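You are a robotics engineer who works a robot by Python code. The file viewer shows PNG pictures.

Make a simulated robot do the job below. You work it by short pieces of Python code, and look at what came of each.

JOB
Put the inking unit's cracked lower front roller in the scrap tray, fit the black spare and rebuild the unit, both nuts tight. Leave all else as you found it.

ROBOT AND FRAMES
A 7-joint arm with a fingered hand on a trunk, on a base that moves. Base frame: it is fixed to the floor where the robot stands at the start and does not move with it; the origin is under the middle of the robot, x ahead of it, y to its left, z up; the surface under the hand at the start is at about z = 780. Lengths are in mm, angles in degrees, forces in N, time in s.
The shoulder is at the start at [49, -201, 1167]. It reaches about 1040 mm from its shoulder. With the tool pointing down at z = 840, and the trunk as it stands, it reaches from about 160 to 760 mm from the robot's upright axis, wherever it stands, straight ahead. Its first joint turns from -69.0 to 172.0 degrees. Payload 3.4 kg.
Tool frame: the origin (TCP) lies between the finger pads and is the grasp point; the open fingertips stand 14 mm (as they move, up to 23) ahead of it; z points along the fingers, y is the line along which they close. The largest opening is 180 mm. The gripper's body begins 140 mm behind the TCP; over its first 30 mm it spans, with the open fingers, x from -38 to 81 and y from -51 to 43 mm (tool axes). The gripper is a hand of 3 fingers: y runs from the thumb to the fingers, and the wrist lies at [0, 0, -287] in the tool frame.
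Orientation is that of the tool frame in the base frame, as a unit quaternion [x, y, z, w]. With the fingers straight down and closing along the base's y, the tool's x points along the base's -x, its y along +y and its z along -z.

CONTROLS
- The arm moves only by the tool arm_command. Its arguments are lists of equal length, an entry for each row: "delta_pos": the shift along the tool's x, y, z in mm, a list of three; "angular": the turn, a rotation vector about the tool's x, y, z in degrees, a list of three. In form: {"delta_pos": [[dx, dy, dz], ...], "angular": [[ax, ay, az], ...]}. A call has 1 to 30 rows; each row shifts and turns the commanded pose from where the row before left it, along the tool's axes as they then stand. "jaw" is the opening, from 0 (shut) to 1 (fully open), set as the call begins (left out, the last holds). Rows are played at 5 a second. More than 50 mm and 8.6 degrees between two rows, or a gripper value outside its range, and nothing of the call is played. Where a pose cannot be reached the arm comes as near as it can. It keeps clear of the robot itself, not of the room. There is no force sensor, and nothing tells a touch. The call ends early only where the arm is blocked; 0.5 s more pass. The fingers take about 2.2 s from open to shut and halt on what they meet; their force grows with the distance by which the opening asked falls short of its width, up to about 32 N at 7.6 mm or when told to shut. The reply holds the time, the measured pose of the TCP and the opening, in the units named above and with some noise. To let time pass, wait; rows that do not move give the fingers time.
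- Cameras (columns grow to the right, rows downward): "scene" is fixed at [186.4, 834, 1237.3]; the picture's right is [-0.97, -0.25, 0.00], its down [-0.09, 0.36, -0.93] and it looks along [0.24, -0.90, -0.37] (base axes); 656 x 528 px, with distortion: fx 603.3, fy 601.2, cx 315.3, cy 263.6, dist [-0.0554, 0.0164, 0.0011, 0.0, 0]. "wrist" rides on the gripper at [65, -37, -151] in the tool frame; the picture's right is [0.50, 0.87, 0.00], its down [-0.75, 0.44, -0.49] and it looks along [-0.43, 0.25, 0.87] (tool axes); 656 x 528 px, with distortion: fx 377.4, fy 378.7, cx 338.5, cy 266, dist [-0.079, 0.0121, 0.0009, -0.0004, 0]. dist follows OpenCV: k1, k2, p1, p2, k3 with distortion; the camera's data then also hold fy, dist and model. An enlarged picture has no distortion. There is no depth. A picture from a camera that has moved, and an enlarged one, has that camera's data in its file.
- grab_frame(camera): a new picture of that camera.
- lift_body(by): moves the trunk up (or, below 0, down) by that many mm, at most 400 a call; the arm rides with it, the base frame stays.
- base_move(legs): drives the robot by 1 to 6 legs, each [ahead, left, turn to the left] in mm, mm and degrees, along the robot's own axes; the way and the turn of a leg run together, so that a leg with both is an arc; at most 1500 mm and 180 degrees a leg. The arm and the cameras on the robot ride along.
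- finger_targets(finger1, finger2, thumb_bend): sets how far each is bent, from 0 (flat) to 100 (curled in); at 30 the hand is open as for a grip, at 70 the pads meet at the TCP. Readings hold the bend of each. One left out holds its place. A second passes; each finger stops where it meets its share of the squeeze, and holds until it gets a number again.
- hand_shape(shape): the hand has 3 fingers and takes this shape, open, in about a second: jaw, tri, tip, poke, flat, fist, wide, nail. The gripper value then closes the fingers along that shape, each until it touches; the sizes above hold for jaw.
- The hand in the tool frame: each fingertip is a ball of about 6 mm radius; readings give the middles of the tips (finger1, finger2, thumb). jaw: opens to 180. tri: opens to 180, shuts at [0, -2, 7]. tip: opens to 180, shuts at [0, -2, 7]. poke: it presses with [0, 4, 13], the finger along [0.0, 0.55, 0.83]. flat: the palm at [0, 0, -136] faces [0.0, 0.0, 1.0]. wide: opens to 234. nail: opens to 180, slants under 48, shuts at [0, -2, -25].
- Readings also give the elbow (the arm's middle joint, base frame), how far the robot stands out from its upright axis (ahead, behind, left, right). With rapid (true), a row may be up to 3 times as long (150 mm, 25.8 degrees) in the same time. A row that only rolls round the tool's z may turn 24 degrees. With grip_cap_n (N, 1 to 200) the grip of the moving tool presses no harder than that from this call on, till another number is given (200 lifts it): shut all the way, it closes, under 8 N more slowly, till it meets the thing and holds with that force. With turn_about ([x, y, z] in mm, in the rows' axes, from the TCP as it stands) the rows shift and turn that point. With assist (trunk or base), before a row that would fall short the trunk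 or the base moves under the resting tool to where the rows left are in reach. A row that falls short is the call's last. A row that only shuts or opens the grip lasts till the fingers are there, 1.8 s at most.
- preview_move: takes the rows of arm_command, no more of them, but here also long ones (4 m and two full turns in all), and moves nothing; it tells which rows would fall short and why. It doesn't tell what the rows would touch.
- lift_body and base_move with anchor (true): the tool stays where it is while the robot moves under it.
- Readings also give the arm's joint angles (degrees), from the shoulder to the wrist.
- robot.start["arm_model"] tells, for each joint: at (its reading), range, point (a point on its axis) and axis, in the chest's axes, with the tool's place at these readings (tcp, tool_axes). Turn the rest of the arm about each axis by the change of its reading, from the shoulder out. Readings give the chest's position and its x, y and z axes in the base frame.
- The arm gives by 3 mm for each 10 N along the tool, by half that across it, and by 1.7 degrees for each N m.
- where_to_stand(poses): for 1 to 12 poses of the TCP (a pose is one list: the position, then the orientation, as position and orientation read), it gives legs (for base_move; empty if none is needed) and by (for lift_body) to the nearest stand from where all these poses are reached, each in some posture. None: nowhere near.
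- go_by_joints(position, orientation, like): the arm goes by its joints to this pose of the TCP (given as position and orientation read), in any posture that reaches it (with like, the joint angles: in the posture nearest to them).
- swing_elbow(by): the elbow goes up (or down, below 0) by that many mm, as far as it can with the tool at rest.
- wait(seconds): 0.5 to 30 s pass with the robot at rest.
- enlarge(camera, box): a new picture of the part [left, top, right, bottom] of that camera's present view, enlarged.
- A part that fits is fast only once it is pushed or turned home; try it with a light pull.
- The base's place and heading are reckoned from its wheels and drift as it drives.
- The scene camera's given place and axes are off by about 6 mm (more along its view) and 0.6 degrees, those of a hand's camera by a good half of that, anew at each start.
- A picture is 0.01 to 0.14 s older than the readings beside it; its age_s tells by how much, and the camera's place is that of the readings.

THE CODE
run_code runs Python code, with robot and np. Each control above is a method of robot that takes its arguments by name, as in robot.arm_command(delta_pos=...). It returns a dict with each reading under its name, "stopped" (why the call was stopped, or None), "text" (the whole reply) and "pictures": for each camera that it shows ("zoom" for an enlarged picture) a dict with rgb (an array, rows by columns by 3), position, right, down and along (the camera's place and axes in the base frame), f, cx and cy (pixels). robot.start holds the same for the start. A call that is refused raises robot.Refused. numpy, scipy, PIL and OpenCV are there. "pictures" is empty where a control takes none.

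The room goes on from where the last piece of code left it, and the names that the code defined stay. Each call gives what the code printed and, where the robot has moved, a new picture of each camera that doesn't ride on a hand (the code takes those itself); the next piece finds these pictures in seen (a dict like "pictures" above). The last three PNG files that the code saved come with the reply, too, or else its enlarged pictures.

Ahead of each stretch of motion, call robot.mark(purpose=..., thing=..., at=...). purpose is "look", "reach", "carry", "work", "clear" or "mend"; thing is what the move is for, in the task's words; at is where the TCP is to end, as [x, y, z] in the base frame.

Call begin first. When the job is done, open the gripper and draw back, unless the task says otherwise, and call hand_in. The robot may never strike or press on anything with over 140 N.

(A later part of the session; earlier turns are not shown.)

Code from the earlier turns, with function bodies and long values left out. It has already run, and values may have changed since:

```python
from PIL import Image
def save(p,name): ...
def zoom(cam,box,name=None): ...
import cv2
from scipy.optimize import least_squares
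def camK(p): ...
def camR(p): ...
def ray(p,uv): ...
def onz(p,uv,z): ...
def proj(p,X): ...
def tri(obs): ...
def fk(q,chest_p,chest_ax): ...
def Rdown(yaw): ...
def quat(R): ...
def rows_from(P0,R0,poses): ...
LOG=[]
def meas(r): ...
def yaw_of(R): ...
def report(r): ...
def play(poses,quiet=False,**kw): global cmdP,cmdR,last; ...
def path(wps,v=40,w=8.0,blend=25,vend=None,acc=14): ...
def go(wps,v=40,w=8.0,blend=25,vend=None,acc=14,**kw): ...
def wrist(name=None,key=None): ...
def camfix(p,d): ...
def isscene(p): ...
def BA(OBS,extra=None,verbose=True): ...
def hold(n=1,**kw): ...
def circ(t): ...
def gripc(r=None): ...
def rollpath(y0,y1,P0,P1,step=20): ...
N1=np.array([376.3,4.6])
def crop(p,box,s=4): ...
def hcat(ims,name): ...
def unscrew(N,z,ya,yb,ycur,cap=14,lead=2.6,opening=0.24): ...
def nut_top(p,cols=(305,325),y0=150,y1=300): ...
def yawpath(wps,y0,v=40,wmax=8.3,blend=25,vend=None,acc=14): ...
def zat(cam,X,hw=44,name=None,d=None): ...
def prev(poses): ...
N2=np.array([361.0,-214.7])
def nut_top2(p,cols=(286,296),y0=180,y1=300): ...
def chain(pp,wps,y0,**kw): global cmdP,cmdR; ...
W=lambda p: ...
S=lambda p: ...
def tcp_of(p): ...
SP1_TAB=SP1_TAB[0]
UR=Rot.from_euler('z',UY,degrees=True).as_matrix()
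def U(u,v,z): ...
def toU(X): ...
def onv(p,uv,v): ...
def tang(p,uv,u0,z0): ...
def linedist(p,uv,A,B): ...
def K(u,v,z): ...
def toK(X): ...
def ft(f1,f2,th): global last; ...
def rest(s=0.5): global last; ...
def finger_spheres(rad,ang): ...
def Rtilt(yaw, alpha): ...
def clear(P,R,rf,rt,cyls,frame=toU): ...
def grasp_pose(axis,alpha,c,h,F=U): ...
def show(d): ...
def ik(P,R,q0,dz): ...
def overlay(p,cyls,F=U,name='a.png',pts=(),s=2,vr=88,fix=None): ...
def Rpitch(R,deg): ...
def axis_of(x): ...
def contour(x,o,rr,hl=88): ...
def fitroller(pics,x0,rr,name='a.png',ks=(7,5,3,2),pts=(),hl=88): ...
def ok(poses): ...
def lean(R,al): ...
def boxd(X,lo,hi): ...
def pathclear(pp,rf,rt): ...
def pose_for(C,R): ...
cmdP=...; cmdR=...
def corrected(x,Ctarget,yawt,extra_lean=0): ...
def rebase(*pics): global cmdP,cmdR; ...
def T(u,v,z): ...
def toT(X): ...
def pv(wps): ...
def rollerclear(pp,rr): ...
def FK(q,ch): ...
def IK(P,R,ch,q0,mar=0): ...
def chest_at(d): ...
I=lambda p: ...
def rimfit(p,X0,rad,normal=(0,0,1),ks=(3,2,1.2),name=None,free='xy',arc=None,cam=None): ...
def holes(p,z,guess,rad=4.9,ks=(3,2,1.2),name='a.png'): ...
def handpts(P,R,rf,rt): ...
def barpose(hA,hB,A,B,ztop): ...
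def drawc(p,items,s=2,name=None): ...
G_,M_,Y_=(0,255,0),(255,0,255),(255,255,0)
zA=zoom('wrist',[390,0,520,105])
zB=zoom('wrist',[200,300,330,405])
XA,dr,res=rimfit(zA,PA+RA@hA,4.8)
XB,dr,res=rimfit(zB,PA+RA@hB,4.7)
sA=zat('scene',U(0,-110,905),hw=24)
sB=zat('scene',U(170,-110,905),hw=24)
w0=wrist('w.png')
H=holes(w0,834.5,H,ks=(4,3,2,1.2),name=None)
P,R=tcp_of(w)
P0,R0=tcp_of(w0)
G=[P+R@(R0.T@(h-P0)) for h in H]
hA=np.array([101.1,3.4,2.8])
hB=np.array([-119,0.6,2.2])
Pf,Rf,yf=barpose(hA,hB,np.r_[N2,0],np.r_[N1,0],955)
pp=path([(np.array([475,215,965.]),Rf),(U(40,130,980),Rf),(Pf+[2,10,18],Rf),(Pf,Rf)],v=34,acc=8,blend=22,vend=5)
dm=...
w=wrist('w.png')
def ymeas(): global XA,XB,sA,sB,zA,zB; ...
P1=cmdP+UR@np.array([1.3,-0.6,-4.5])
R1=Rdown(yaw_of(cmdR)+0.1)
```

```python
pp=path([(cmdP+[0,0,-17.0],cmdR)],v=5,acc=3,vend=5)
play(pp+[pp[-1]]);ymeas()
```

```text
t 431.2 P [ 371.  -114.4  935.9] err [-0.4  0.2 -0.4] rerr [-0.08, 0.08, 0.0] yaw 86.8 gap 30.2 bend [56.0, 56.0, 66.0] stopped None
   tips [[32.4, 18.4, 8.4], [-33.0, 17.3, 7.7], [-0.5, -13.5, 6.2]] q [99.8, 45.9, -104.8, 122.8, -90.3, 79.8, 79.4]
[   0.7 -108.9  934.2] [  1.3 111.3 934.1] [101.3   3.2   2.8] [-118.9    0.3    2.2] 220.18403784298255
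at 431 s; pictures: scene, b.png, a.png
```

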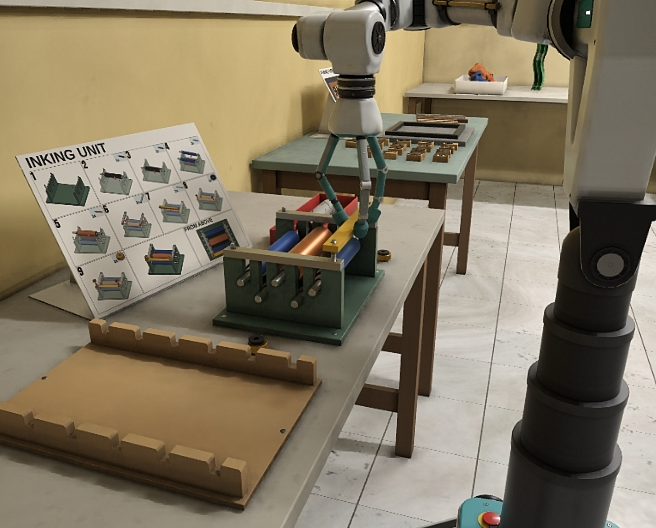

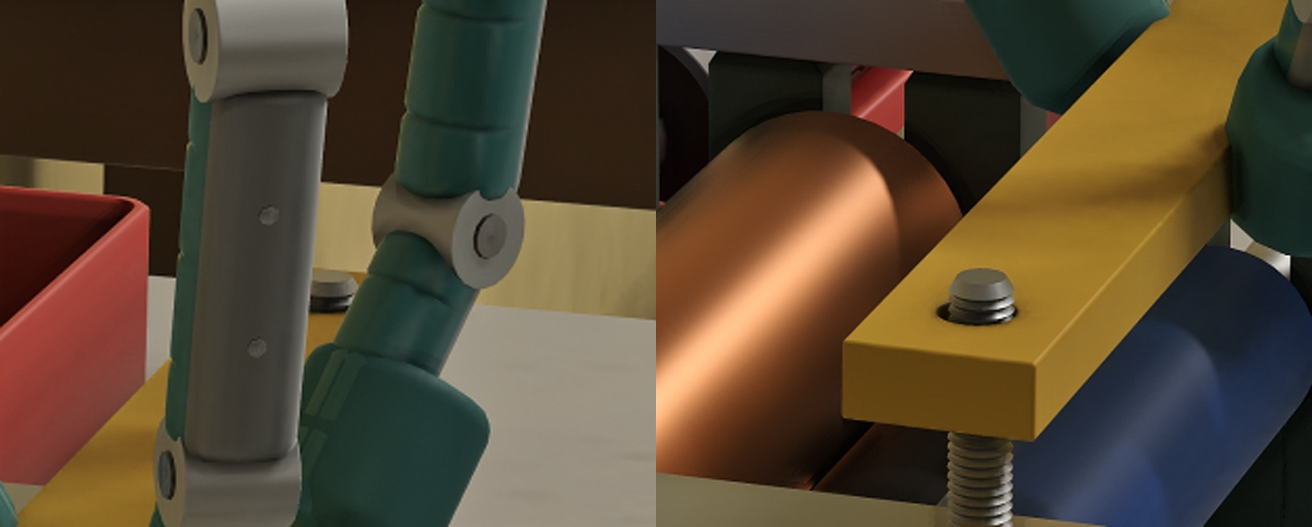

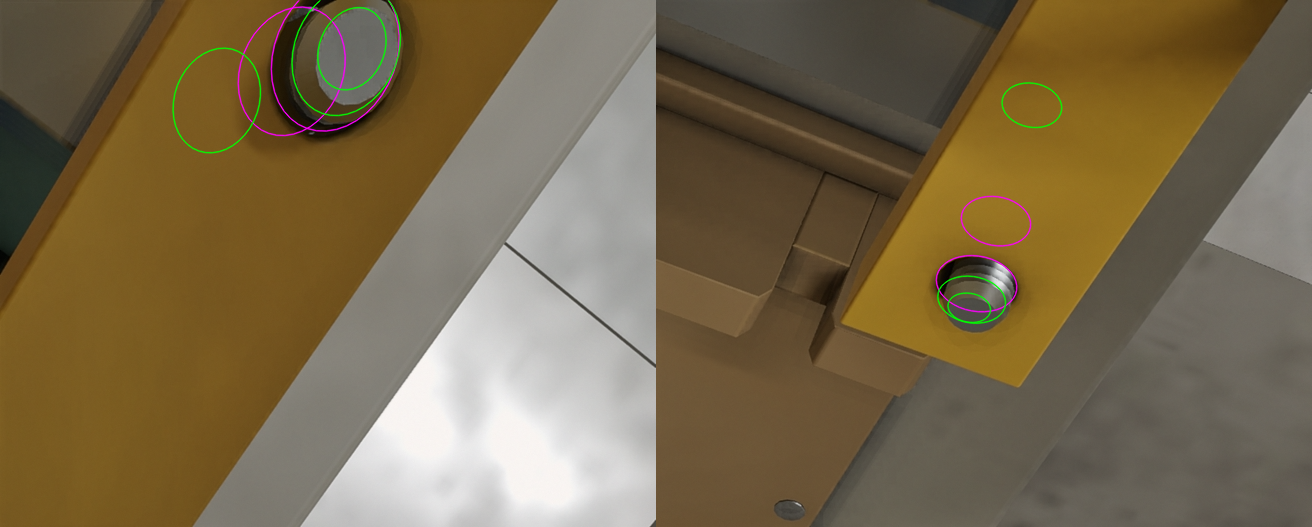

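```python
pp=path([(cmdP+UR@np.array([-0.4,0,-20.5]),cmdR)],v=7,acc=4,vend=3)
play(pp+[pp[-1]]);w=wrist('w.png')
sA=zat('scene',U(0,-110,915),hw=26);sB=zat('scene',U(0,110,915),hw=26);hcat([I(sA),I(sB)],'b.png');print(toU(tcp_of(w)[0]))
for i,e in enumerate(LOG):
    if e[2]['t']<152:
        P_,R_=meas(e[2]);print(i,e[2]['t'],np.round(e[0],1),'meas',P_,'yaw %.1f'%yaw_of(e[1]),e[2]['bend'],e[2]['finger_gap'],e[2]['shape'],e[2]['joint angles'][6])
```

```text
t 432.4 P [ 369.7 -112.   916.2] err [-1.3  2.6  0.4] rerr [-0.16, 0.0, 0.0] yaw 86.8 gap 30.3 bend [56.0, 56.0, 66.0] stopped None
   tips [[32.4, 18.4, 8.4], [-33.0, 17.3, 7.7], [-0.5, -13.5, 6.2]] q [97.9, 45.3, -105.7, 122.5, -92.6, 78.6, 80.0]
[  1.9  -7.3 916.8]
0 2.5 [ 450.   -2. 1040.] meas [ 448.6   -3.2 1041.4] yaw 0.0 [38.0, 38.0, 38.0] 142.6 jaw 165.6
1 4.2 [377.   2. 985.] meas [378.7   1.4 986. ] yaw 25.0 [53.0, 53.0, 53.0] 76.5 jaw 153.0
2 5.6 [375.5   3.3 935. ] meas [376.2   3.9 937.3] yaw 15.0 [58.0, 58.0, 59.0] 50.9 jaw 163.6
3 7.8 [375.5   3.3 935. ] meas [376.5   2.9 936.5] yaw 15.0 [65.0, 65.0, 64.0] 25.1 jaw 163.5
4 10.0 [376.3   4.6 935.7] meas [375.    6.1 936.7] yaw 135.0 [65.0, 67.0, 64.0] 25.1 jaw 45.0
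5 12.3 [376.3   4.6 936.3] meas [375.5   6.6 936.7] yaw -20.0 [66.0, 65.0, 64.0] 25.9 jaw -159.6
6 17.4 [376.3   4.6 936. ] meas [376.7   5.3 938.1] yaw 14.0 [60.0, 60.0, 60.0] 44.3 jaw 164.8
7 21.6 [376.3   4.6 938.6] meas [376.4   6.4 938.7] yaw -15.0 [65.0, 65.0, 64.0] 26.3 jaw -165.0
8 25.9 [376.3   4.6 937.2] meas [376.4   5.7 936.8] yaw 14.0 [61.0, 60.0, 60.0] 43.7 jaw 164.8
9 30.3 [376.3   4.6 939.8] meas [377.5   4.7 938.6] yaw -15.0 [65.0, 65.0, 64.0] 26.2 jaw -164.6
10 34.8 [376.3   4.6 938.4] meas [375.1   5.4 938.8] yaw 14.0 [61.0, 60.0, 61.0] 42.5 jaw 165.3
11 39.0 [376.3   4.6 941. ] meas [374.    4.6 940.8] yaw -15.0 [66.0, 65.0, 65.0] 24.1 jaw -164.7
12 43.4 [376.3   4.6 939.5] meas [374.6   4.9 942. ] yaw 14.0 [60.0, 61.0, 60.0] 44.4 jaw 165.1
13 48.0 [376.3   4.6 942.1] meas [375.4   5.7 944.7] yaw -15.0 [66.0, 65.0, 64.0] 27.2 jaw -164.7
14 49.4 [376.3   4.6 970.1] meas [375.9   5.2 973.7] yaw -15.0 [66.0, 65.0, 63.0] 28.0 jaw -164.6
15 55.5 [470.  88. 806.] meas [469.4  88.  807.9] yaw 141.0 [66.0, 65.0, 63.0] 28.2 jaw 27.4
16 56.3 [470.   88.  800.5] meas [470.   88.6 802.8] yaw 141.0 [66.0, 65.0, 63.0] 28.0 jaw 27.4
17 57.0 [470.   88.  797.5] meas [468.6  88.4 800.1] yaw 141.0 [66.0, 65.0, 63.0] 28.0 jaw 27.3
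18 57.8 [470.  88. 795.] meas [469.2  88.8 797.2] yaw 141.0 [66.0, 65.0, 63.0] 28.0 jaw 27.4
19 58.1 [470.   88.  792.5] meas [469.2  88.8 796.9] yaw 141.0 [66.0, 66.0, 63.0] 28.0 jaw 27.5
20 59.1 [470.   88.  794.5] meas [469.   88.8 795.9] yaw 141.0 [62.0, 62.0, 60.0] 40.9 jaw 27.4
21 62.4 [ 410.  -70. 1005.] meas [ 407.1  -70.6 1007.5] yaw 60.0 [60.0, 60.0, 60.0] 45.8 jaw 107.9
22 65.0 [ 361. -214.  985.] meas [ 361.8 -213.3  988.1] yaw 5.0 [60.0, 60.0, 60.0] 45.8 jaw 148.7
23 66.3 [ 361.  -214.7  934.5] meas [ 360.2 -215.   935.8] yaw -12.0 [60.0, 60.0, 60.0] 45.8 jaw 165.7
24 67.9 [ 361.  -214.7  934.5] meas [ 359.2 -214.5  935.6] yaw -12.0 [66.0, 65.0, 64.0] 25.9 jaw 165.5
25 71.5 [ 361.  -214.7  936. ] meas [ 359.8 -214.   935.3] yaw -42.0 [66.0, 65.0, 64.0] 25.9 jaw -163.7
26 75.9 [ 361.  -214.7  935.6] meas [ 359.5 -215.9  937.4] yaw -12.0 [60.0, 61.0, 60.0] 43.4 jaw 165.4
27 80.5 [ 361.  -214.7  938.2] meas [ 361.7 -215.6  938.9] yaw -42.0 [65.0, 65.0, 65.0] 24.6 jaw -163.9
28 84.9 [ 361.  -214.7  936.8] meas [ 360.3 -213.4  938. ] yaw -12.0 [60.0, 61.0, 60.0] 42.2 jaw 165.4
29 89.3 [ 361.  -214.7  939.4] meas [ 361.4 -215.4  940.4] yaw -42.0 [65.0, 65.0, 64.0] 24.7 jaw -163.9
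30 93.7 [ 361.  -214.7  937.9] meas [ 359.8 -214.   939.4] yaw -12.0 [60.0, 61.0, 60.0] 43.6 jaw 165.6
31 98.3 [ 361.  -214.7  940.5] meas [ 360.3 -214.4  941.6] yaw -42.0 [66.0, 64.0, 65.0] 24.2 jaw -163.9
32 102.7 [ 361.  -214.7  939.2] meas [ 361.  -215.4  941.3] yaw -12.0 [60.0, 61.0, 60.0] 42.4 jaw 165.5
33 107.1 [ 361.  -214.7  942.2] meas [ 360.7 -214.3  944. ] yaw -42.0 [65.0, 65.0, 64.0] 24.4 jaw -163.6
34 111.1 [ 350. -335.  803.] meas [ 349.1 -335.4  806.8] yaw -124.0 [65.0, 65.0, 64.0] 24.6 jaw -105.7
35 112.1 [ 350.  -335.   793.5] meas [ 351.2 -335.3  798.2] yaw -124.0 [66.0, 65.0, 64.0] 25.0 jaw -105.5
36 113.3 [ 350.  -335.   793.5] meas [ 350.8 -333.9  796.6] yaw -124.0 [61.0, 60.0, 60.0] 43.4 jaw -105.3
37 115.9 [ 361.2 -214.5  923. ] meas [ 359.5 -213.   925.9] yaw -124.0 [61.0, 60.0, 60.0] 43.4 jaw -81.9
38 116.5 [ 362.5 -215.3  921.7] meas [ 359.7 -213.9  924.4] yaw -124.0 [61.0, 60.0, 60.0] 43.4 jaw -82.3
39 118.3 [ 362.5 -215.3  921.7] meas [ 360.  -215.9  926.2] yaw -124.0 [66.0, 67.0, 65.0] 22.0 jaw -82.3
40 119.5 [ 361.7 -215.3  933.7] meas [ 360.9 -215.6  935.5] yaw -124.0 [67.0, 67.0, 65.0] 20.7 jaw -82.2
41 122.5 [ 349.5 -333.5  815. ] meas [ 347.4 -335.3  817.5] yaw -124.0 [67.0, 67.0, 65.0] 21.5 jaw -105.6
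42 123.9 [ 351.3 -333.2  804. ] meas [ 351.8 -335.6  808.8] yaw -124.0 [67.0, 67.0, 64.0] 22.0 jaw -105.4
43 125.2 [ 351.3 -333.2  805.5] meas [ 350.3 -333.9  808.3] yaw -124.0 [61.0, 61.0, 62.0] 38.7 jaw -105.4
44 128.8 [376.5   4.6 922. ] meas [377.2   3.5 924.8] yaw 176.0 [60.0, 61.0, 60.0] 42.5 jaw 3.5
45 130.4 [376.1   5.4 921.7] meas [376.1   4.1 925.1] yaw 176.0 [66.0, 65.0, 65.0] 23.7 jaw 3.5
46 131.0 [376.1   5.4 921.7] meas [376.2   4.3 925.2] yaw 176.0 [66.0, 65.0, 65.0] 23.0 jaw 3.5
47 132.2 [376.1   5.4 934.7] meas [375.1   5.9 935.4] yaw 176.0 [66.0, 65.0, 65.0] 21.3 jaw 3.6
48 133.1 [376.1   5.4 923. ] meas [377.    6.5 927. ] yaw 176.0 [66.0, 65.0, 65.0] 21.2 jaw 3.7
49 135.2 [376.1   5.4 925.7] meas [376.9   6.7 926.9] yaw 176.0 [62.0, 63.0, 62.0] 34.6 jaw 3.6
50 137.2 [376.1   4.6 925.5] meas [374.7   4.4 926.9] yaw 176.0 [66.0, 66.0, 66.0] 19.9 jaw 3.6
51 138.2 [376.1   4.6 936.5] meas [375.6   4.3 936.6] yaw 176.0 [67.0, 68.0, 67.0] 16.5 jaw 3.7
52 139.3 [376.1   4.6 922.8] meas [375.7   5.8 926.9] yaw 176.0 [62.0, 62.0, 62.0] 35.3 jaw 3.6
53 141.2 [376.1   4.3 922.2] meas [375.5   5.5 927.3] yaw 176.0 [66.0, 66.0, 65.0] 21.0 jaw 3.5
54 142.2 [376.1   4.3 931.2] meas [376.5   6.7 933.9] yaw 176.0 [65.0, 66.0, 65.0] 21.8 jaw 3.7
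55 143.6 [376.1   3.6 931.2] meas [376.8   4.  932.3] yaw 161.0 [65.0, 67.0, 65.0] 22.1 jaw 18.8
56 145.0 [376.1   3.6 932. ] meas [375.6   3.5 933.8] yaw 143.0 [66.0, 66.0, 65.0] 20.8 jaw 36.9
57 148.1 [470.  90. 818.] meas [468.   91.4 817.9] yaw 141.0 [66.0, 67.0, 65.0] 22.3 jaw 28.0
58 149.1 [470.6  90.6 807. ] meas [467.9  90.9 809.5] yaw 141.0 [66.0, 67.0, 65.0] 21.1 jaw 27.8
59 149.8 [470.6  90.6 804.3] meas [468.8  91.9 810.1] yaw 141.0 [66.0, 67.0, 65.0] 21.7 jaw 27.8
60 151.2 [470.6  90.6 804.3] meas [468.9  90.9 804.8] yaw 141.0 [61.0, 61.0, 61.0] 42.3 jaw 27.9
at 432 s; pictures: scene, w.png, b.png
```

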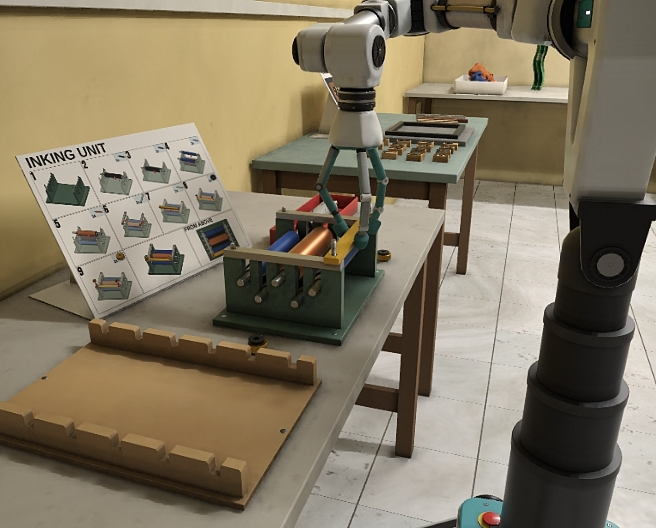

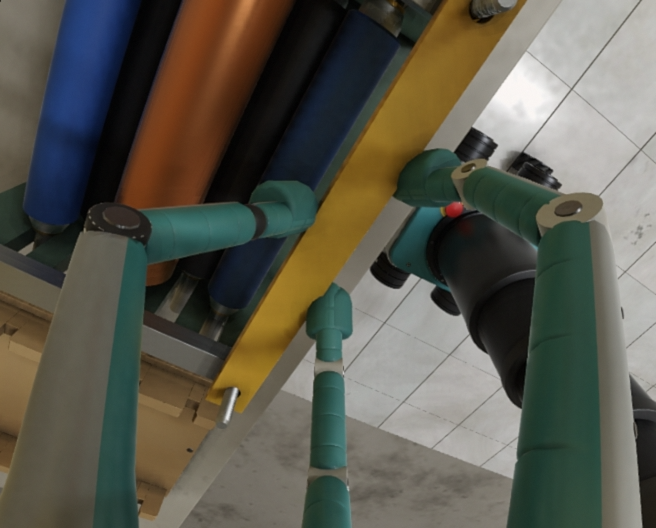

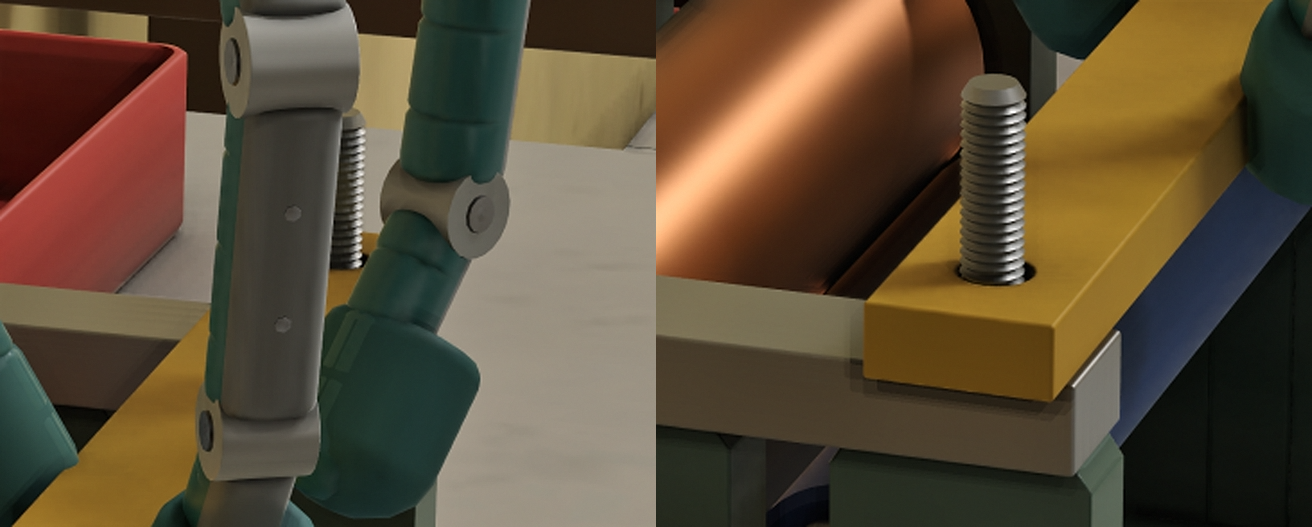

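```python
robot.mark(purpose='clear',thing='yellow bar',at=(cmdP+[0,0,30]).tolist())
ft(51,51,62)
play(path([(cmdP+[0,0,26],cmdR)],v=18,acc=9,vend=18),quiet=True)
robot.mark(purpose='reach',thing='near spacer',at=[473.4,90.3,809.])
Rg=Rdown(66)
pp=path([(U(35,50,968),Rdown(82)),(U(80,165,958),Rdown(72)),(np.array([473,92,900.]),Rg),(np.array([473.4,90.3,832.]),Rg)],v=40,acc=16,blend=22,vend=7)
print(len(pp),pathclear(pp,28,28));assert ok(pp+[(np.array([473.4,90.3,795.]),Rg)])
X_=np.vstack([h[0] for h in handpts(np.array([473.4,90.3,808.]),Rg,28,28)]);q_=np.concatenate([h[1] for h in handpts(np.array([473.4,90.3,808.]),Rg,28,28)])
Xu=np.array([toU(x_) for x_ in X_]);Xk=np.array([toK(x_) for x_ in X_])
print('plate',(boxd(Xu,(-13,100,780),(183,120,904))-q_).min(),'shafts',(boxd(Xu,(19,100,829),(151,141,874))-q_).min(),'rail',(boxd(Xk,(-30,-116,780),(330,-102,824.5))-q_).min())
```

```text
t 433.5 P [ 369.9 -112.3  916.3] err [-1.1  2.3  0.5] rerr [-0.08, 0.08, 0.0] yaw 86.8 gap 51.0 bend [50.0, 51.0, 62.0] stopped None
   tips [[44.1, 25.2, 7.9], [-43.2, 23.9, 8.0], [-0.8, -24.8, 7.0]] q [97.8, 45.4, -105.7, 122.5, -92.7, 78.5, 80.0]
11 (np.float64(18.7), 'stud1', 3)
plate 28.95945277895416 shafts 8.729153712272716 rail 4.109613742557174
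at 434 s; pictures: scene
```

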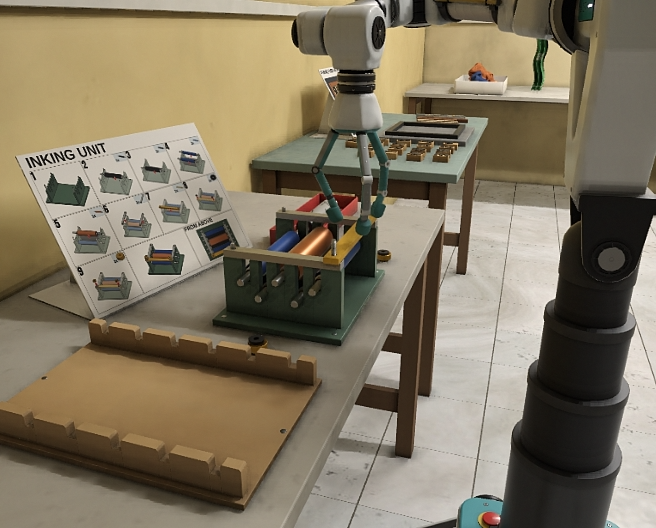

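```python
play(pp+[pp[-1]],jaw=0.22,grip_cap_n=7)
w=wrist('w.png');z=zoom('wrist',[235,170,435,331]);P,R=tcp_of(z)
XS,dr,res=rimfit(z,SP1_TAB[:2].tolist()+[801.2],11.8,ks=(5,3,2,1.2));print('spacer',XS,dr,res)
XH,dr,res=rimfit(z,XS,4.6,ks=(2,1.2));print('hole',XH,dr,res,'tool',R.T@(XH-P))
XN,dr,res=rimfit(z,[471,91,795.5],14.8,ks=(4,3,2,1.2));print('nut',XN,dr,res)
drawc(z,[(XS,12,M_),(XH,4.6,M_),(XN,15,G_)],name='a.png')
zs=zat('scene',XS+[0,0,10],hw=40,name='z.png')
```

```text
t 437.1 P [472.7  93.2 830.4] err [-0.7  2.9 -1.6] rerr [0.16, -0.03, 0.33] yaw 66.3 gap 41.1 bend [61.0, 61.0, 61.0] stopped None
   tips [[23.3, 13.8, 6.8], [-23.0, 13.6, 5.9], [0.0, -26.3, 7.2]] q [87.6, 10.6, -106.0, 84.4, -92.7, 72.8, 98.4]
spacer [473.8  90.3 801.2] 0.11344507607530464 0.06107675921770096
hole [473.7  89.2 801.2] -0.5572893724009845 0.17910477287450555 tool [ 3.2 -4.4 29.6]
nut [471.1  91.9 795.5] -0.10513963354257182 0.12728672894185425
at 437 s; pictures: scene, w.png, a.png, z.png
```

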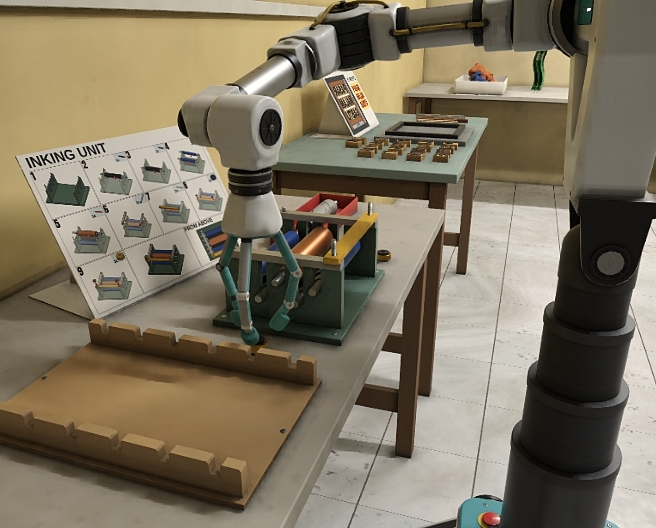

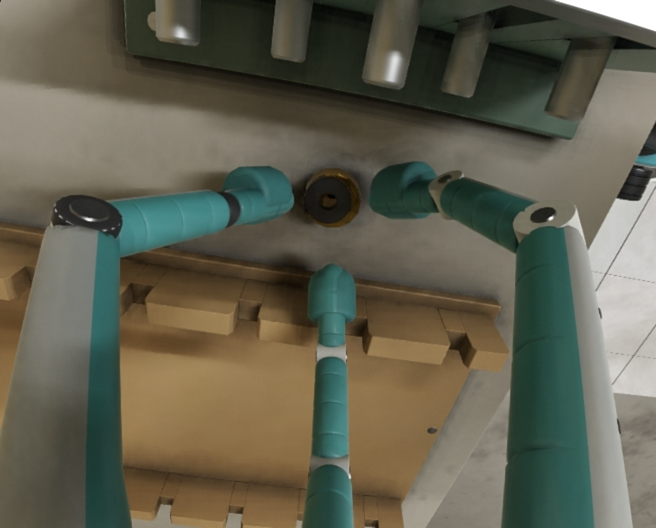

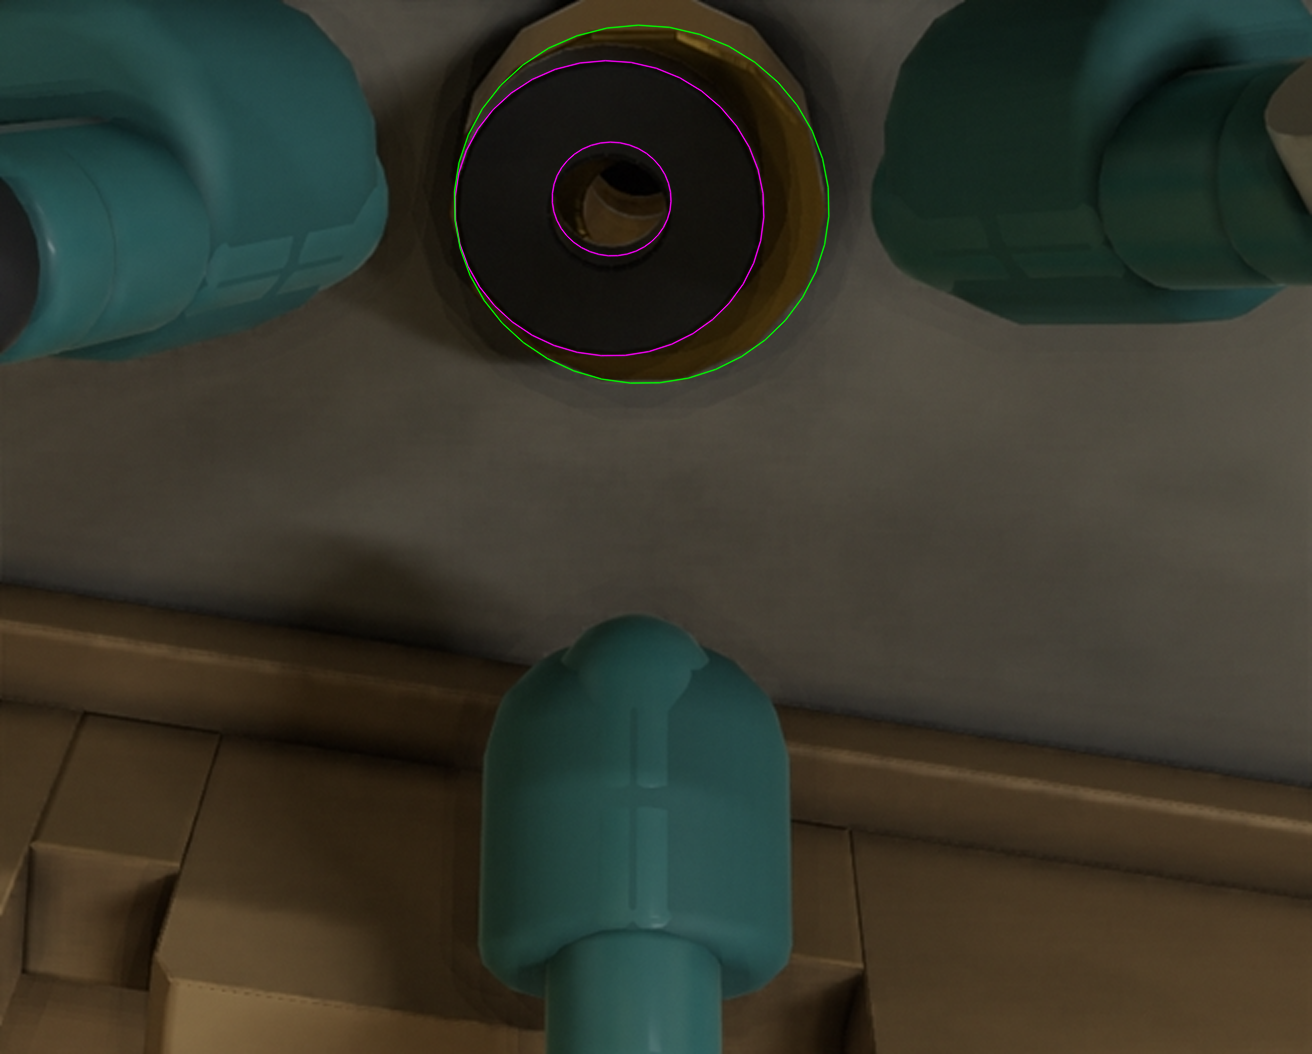

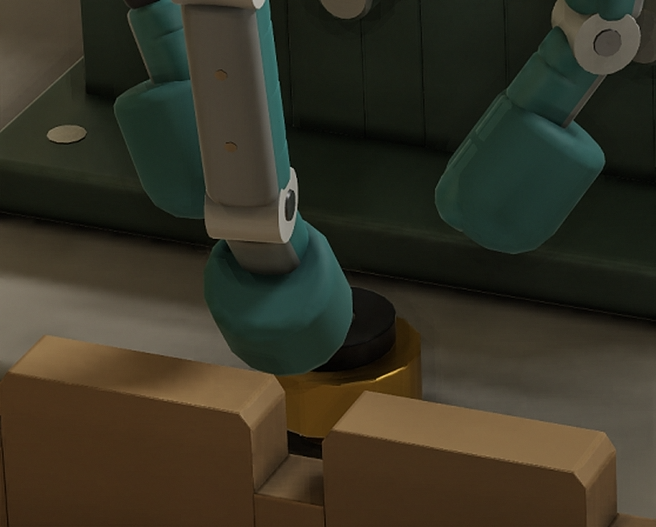

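```python
d=R.T@(XS-P);print(d)
Pg=cmdP+cmdR@(d-np.array([0,0.3,7.6]))
pp=path([(Pg+[0,0,10],cmdR),(Pg,cmdR)],v=10,acc=7,vend=3,blend=5)
play(pp+[pp[-1]])
z=zoom('wrist',[235,140,435,301]);P,R=tcp_of(z)
XS2,dr,res=rimfit(z,XS,11.9,ks=(3,2,1.2));print('spacer',XS2,dr,res,'tool',R.T@(XS2-P),P)
XN,dr,res=rimfit(z,XN,14.8,ks=(3,2,1.2));print('nut',XN,dr,res)
drawc(z,[(XS2,12,M_),(XN,15,G_)],s=1,name='a.png')
zs=zat('scene',XS+[0,0,5],hw=30,name='z.png')
```

```text
[ 2.2 -4.  29.6]
t 438.2 P [473.5  88.9 811.7] err [-3.   2.4  1.7] rerr [0.16, -0.03, 0.33] yaw 66.3 gap 41.1 bend [61.0, 61.0, 61.0] stopped None
   tips [[23.3, 13.8, 6.8], [-23.0, 13.6, 5.9], [0.0, -26.3, 7.2]] q [85.9, 10.7, -106.9, 83.2, -93.9, 71.4, 97.7]
spacer [473.6  90.4 801.2] 0.013236766306854024 0.06953118434897879 tool [-0.7 -0.2  8.5] [473.2  89.8 809.7]
nut [471.1  92.1 795.5] -0.14491826582398484 0.13673451840031794
at 438 s; pictures: scene, a.png, z.png
```

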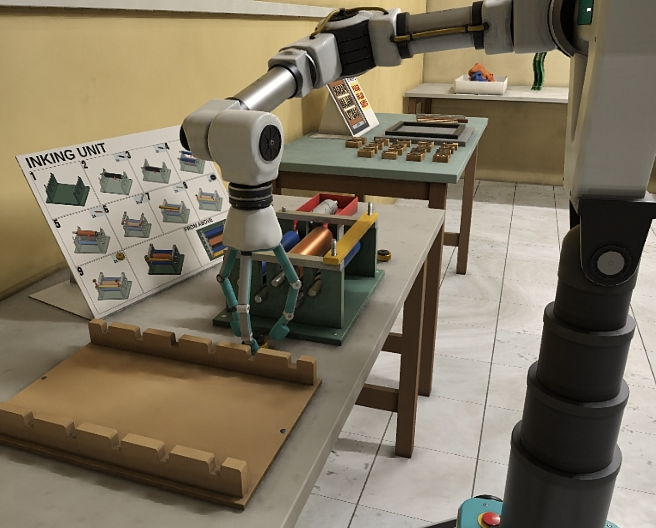

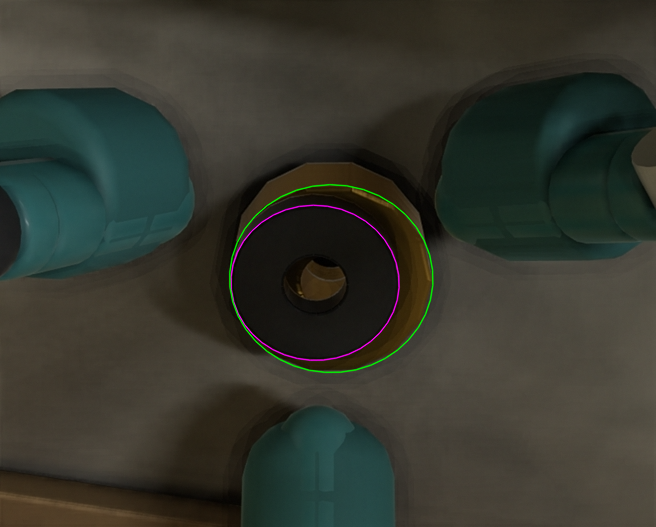

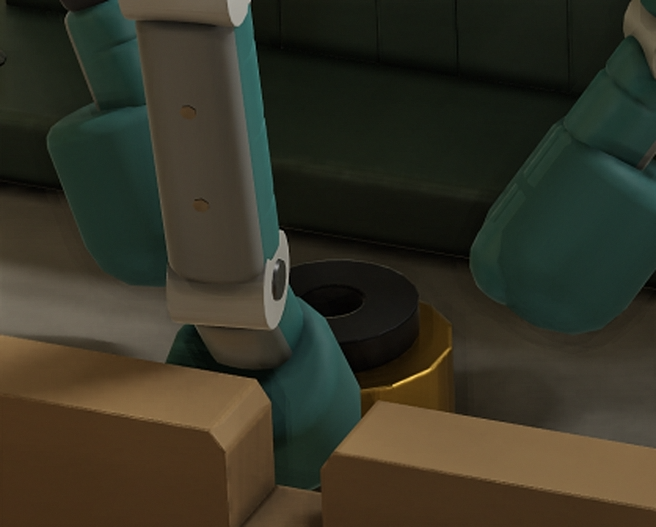

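```python
def drawball(im,p,X,rad,col,s=2):
    q=(S if isscene(p) else W)(p);uv=(proj(q,X)[0]+.5)*s-.5;r_=rad*q['f']/((np.array(X)-q['position'])@np.array(q['along']))*s
    a=np.ascontiguousarray(np.asarray(im));a=a.copy();cv2.circle(a,tuple(int(round(c*16)) for c in uv),int(r_*16),col,1,cv2.LINE_AA,4);return Image.fromarray(a)
zs=zat('scene',XS+[0,0,3],hw=24)
XSs,dr,res=rimfit(zs,XS2,12,ks=(2,1.2));print(XSs-XS2)
im=drawc(zs,[(XS2,12,M_),(XS2-[0,0,5],12,M_),(XN,15,G_)])
for tip in ((23,13.5,7),(0,-26.5,7)): im=drawball(im,zs,P+R@np.array(tip),6,Y_)
im.save('a.png')
print([meas(robot.grab_frame(camera='wrist'))[0] if 0 else None for _ in range(1)])
```

```text
[-0.9  0.8  0. ]
[None]
at 438 s; pictures: a.png
```

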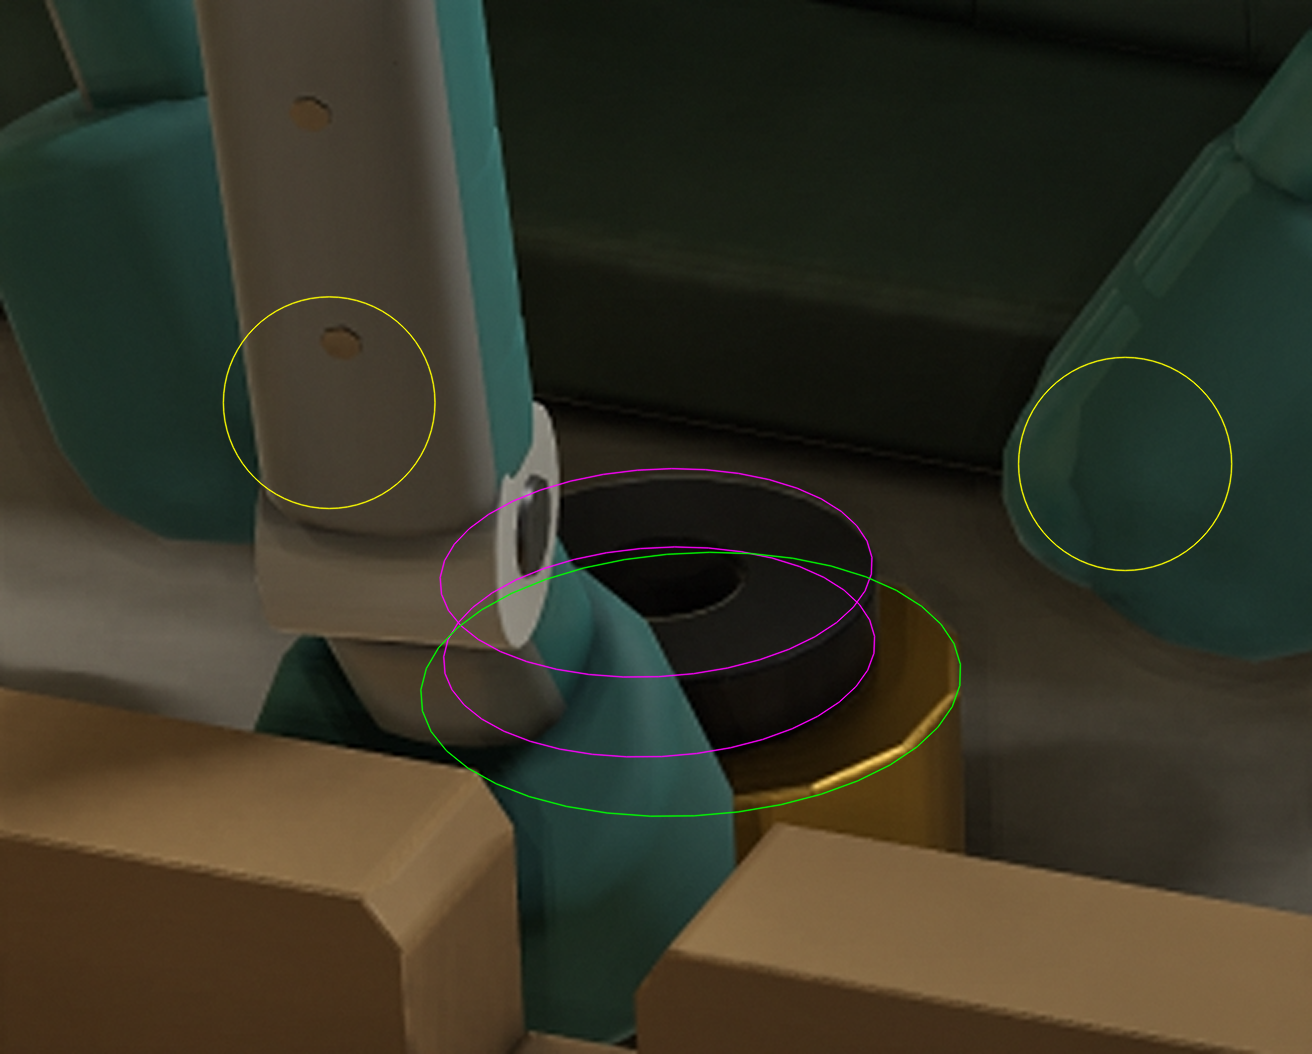

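```python
hold(2,jaw=0.0,grip_cap_n=7);gripc()
z=zoom('wrist',[235,140,435,301],'a.png');zs=zat('scene',XS+[0,0,3],hw=24,name='z.png')
```

```text
t 440.1 P [473.7  89.  812.1] err [-2.8  2.5  2.1] rerr [0.19, -0.29, 0.33] yaw 66.3 gap 21.2 bend [67.0, 66.0, 65.0] stopped None
   tips [[13.4, 5.7, 7.3], [-13.7, 7.0, 7.1], [-0.5, -14.5, 6.0]] q [85.9, 10.7, -106.9, 83.2, -93.9, 71.4, 97.7]
   grip centre tool [-0.4  0.3  6.8] r 14.8 base [473.6  89.6 805.3]
at 440 s; pictures: scene, a.png, z.png
```

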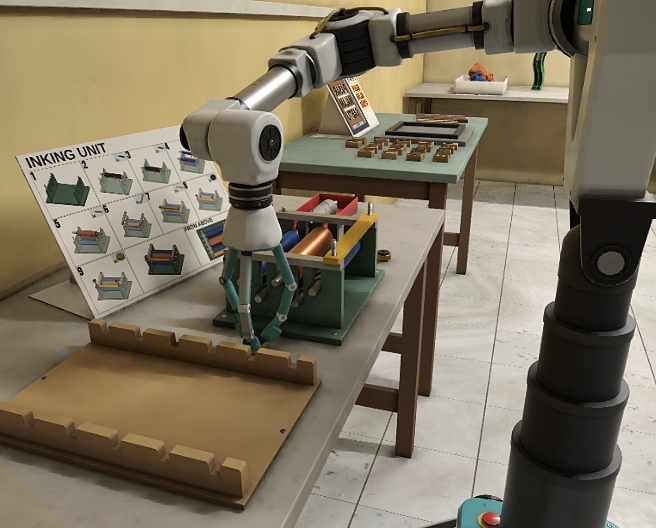

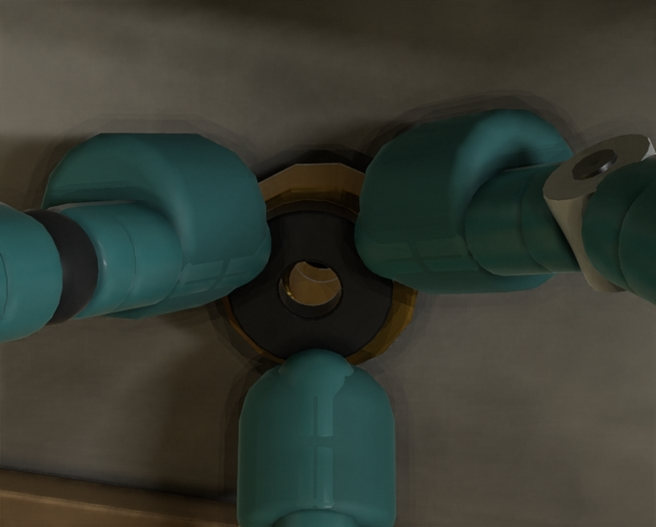

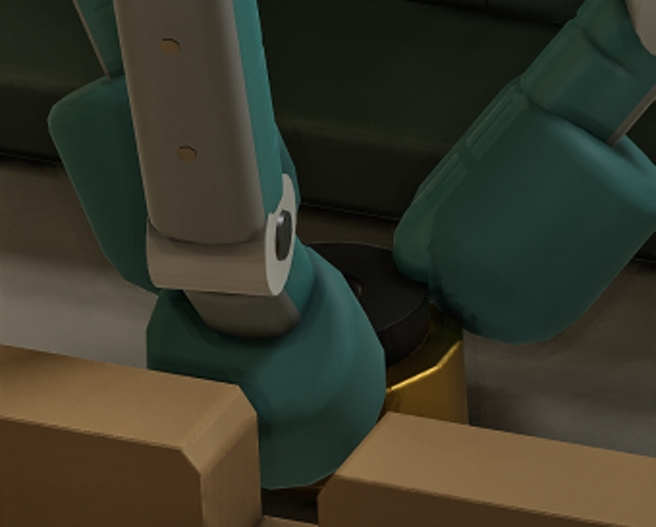

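```python
robot.mark(purpose='carry',thing='near spacer',at=[376.3,4.6,927.])
play(path([(cmdP+[0,0,16],cmdR)],v=7,acc=4,vend=7)+[]);gripc()
z=zoom('wrist',[235,140,435,301],'a.png');zs=zat('scene',XS+[0,0,10],hw=28,name='z.png')
```

```text
t 441.2 P [474.4  87.7 825.4] err [-2.1  1.2 -0.6] rerr [0.16, -0.03, 0.33] yaw 66.3 gap 6.9 bend [70.0, 69.0, 68.0] stopped None
   tips [[5.9, 2.8, 7.0], [-8.2, 5.3, 7.9], [-0.8, -10.3, 7.9]] q [87.1, 11.2, -106.1, 84.1, -93.1, 72.5, 97.7]
   grip centre tool [-2.1 -1.4  7.6] r 9.0 base [476.5  89.1 817.8]
at 441 s; pictures: scene, a.png, z.png
```

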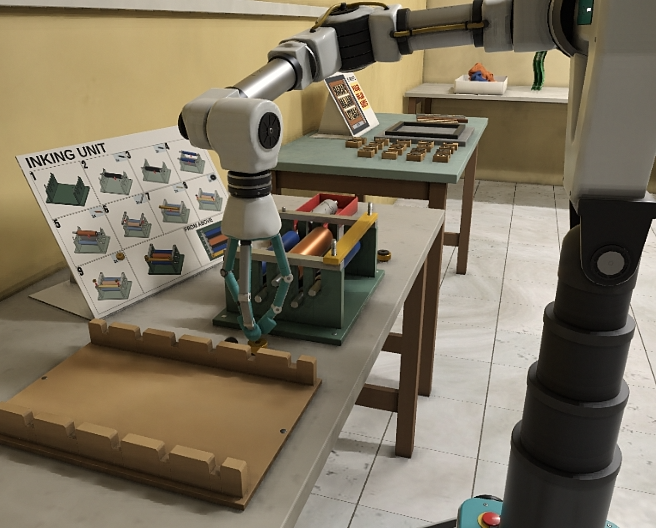

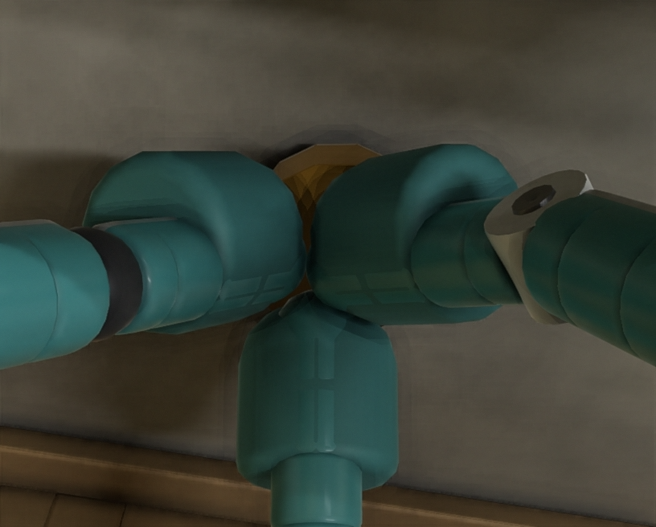

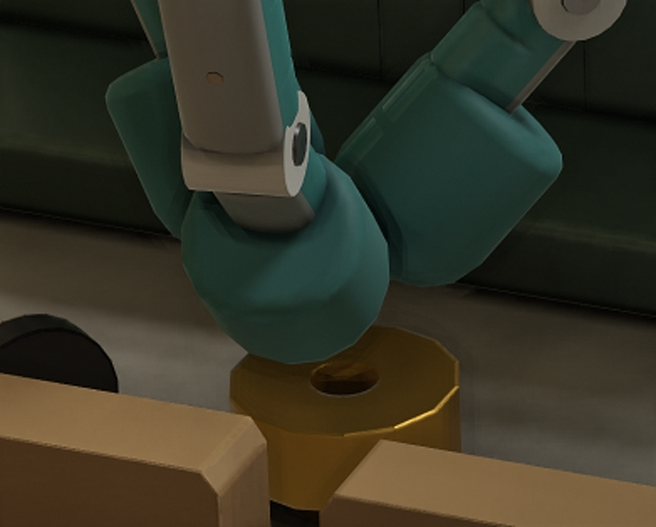

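```python
r=robot.grab_frame(camera='scene');print(r['text'][:60])
w=wrist('w.png');zs=zat('scene',np.array([520,90,790.]),hw=60,name='z.png')
```

```text
taken
at 441 s; pictures: w.png, z.png
```

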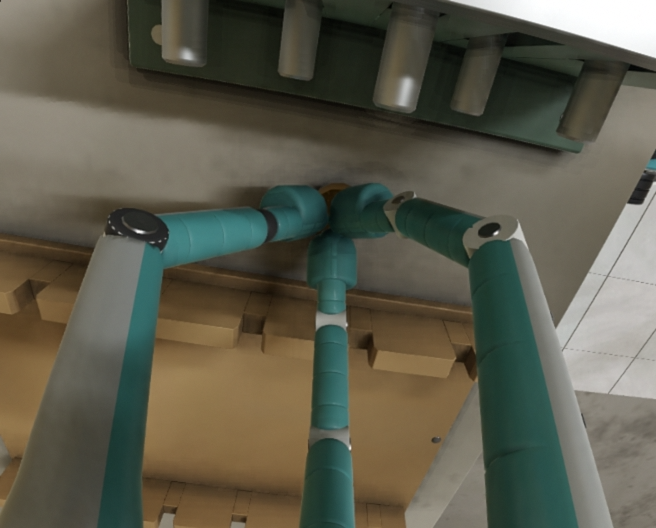

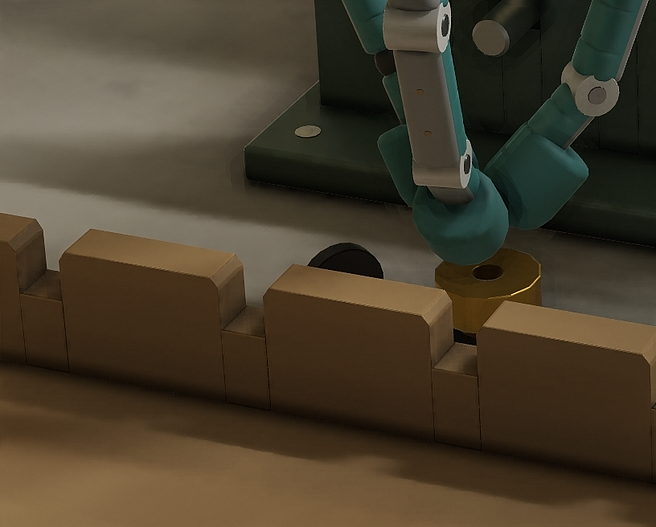

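```python
rest(1.0)
w=wrist('w.png');zs=zat('scene',np.array([510,100,790.]),hw=30,name='z.png')
for y_ in (70,80,90,100,110,120,130):
    o,v=ray(S(zs),(365,215));t=(y_-o[1])/v[1];print(np.round(o+t*v,1))
```

```text
t 442.4 P [474.2  87.6 825.5] err [-2.3  1.1 -0.5] rerr [0.16, -0.03, 0.33] yaw 66.3 gap 0.0 bend [70.0, 70.0, 70.0] stopped None
   tips [[3.6, 1.4, 8.0], [-4.6, 2.1, 8.1], [-0.3, -4.0, 6.6]] q [87.1, 11.2, -106.1, 84.2, -93.1, 72.5, 97.8]
[517.6  70.  780.7]
[513.3  80.  786.6]
[508.9  90.  792.6]
[504.5 100.  798.6]
[500.2 110.  804.5]
[495.8 120.  810.5]
[491.4 130.  816.5]
at 442 s; pictures: scene, w.png, z.png
```

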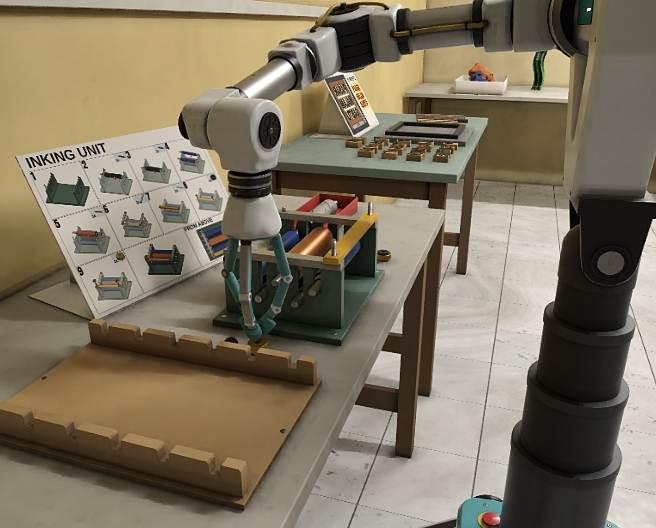

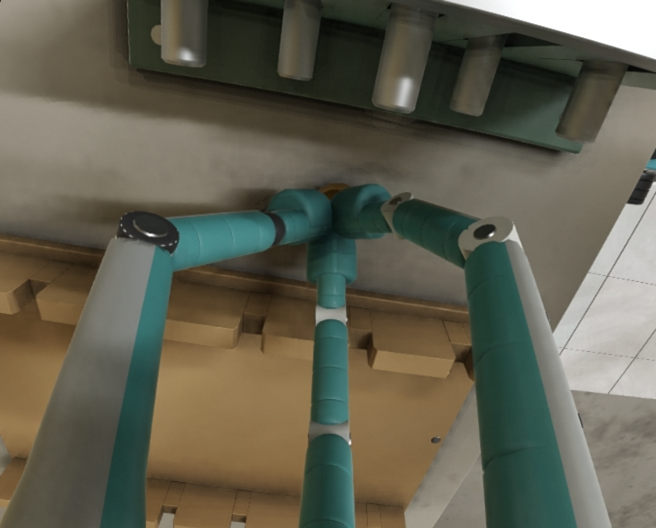

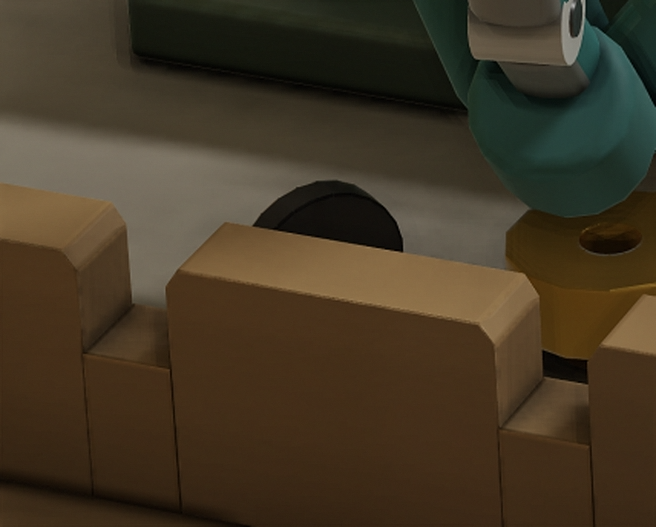

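```python
z5=zat('scene',np.array([508,100,800.]),hw=16)
im=np.asarray(z5['rgb']).astype(float);im=(255*(im/255)**0.55).astype(np.uint8);z5b=dict(z5);z5b['rgb']=im
q=S(zs)
near=np.array([(268,228),(290,208),(320,197),(345,195),(370,203),(392,222),(402,245)],float);far=np.array([(252,225),(270,205),(295,188),(320,182),(345,182)],float)
th=np.linspace(0,np.pi,200)
def coin(x,side):
    n=np.array([np.cos(np.radians(x[2])),np.sin(np.radians(x[2])),0]);t=np.array([-n[1],n[0],0])
    return np.r_[x[:2],792]+side*2.5*n+12*(np.cos(th)[:,None]*t+np.sin(th)[:,None]*np.array([0,0,1.]))
f=lambda x:np.r_[[np.linalg.norm(proj(q,coin(x,-1))-p_,axis=1).min() for p_ in near],[np.linalg.norm(proj(q,coin(x,1))-p_,axis=1).min() for p_ in far]]
s_=least_squares(f,[508,100,-42.],diff_step=1e-3);xc=s_.x;print(xc,np.round(s_.fun,1))
a=np.ascontiguousarray(im).copy()
for sd,col in ((-1,M_),(1,G_)):
    for u_ in proj(S(z5),coin(xc,sd))[::8]: cv2.circle(a,tuple(int(round(c)) for c in u_),1,col,-1)
Image.fromarray(a).save('a.png')
n_=np.array([np.cos(np.radians(xc[2])),np.sin(np.radians(xc[2])),0])
for dist in (27,24,8):
    P_=np.r_[xc[:2],817.5]-dist*n_;hp=handpts(P_,cmdR,5,5)
    Xk=np.array([toK(x_) for h in hp for x_ in h[0]]);q_=np.concatenate([h[1] for h in hp]);X_=np.vstack([h[0] for h in hp])
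    print(dist,P_,'rail',(boxd(Xk,(-30,-115,780),(330,-101,824.5))-q_).min().round(1),'coin',(np.linalg.norm(X_[:,None]-coin(xc,-1)[None],axis=2).min(1)-q_).min().round(1))
```

```text
[509.9 104.6 -48.1] [1.2 3.  1.9 1.7 0.5 2.  2.7 3.7 2.7 0.7 0.6 0.8]
27 [491.9 124.7 817.5] rail -3.0 coin 1.0
24 [493.9 122.4 817.5] rail -0.9 coin -1.1
8 [504.6 110.5 817.5] rail 2.4 coin -2.9
at 442 s; pictures: a.png
```

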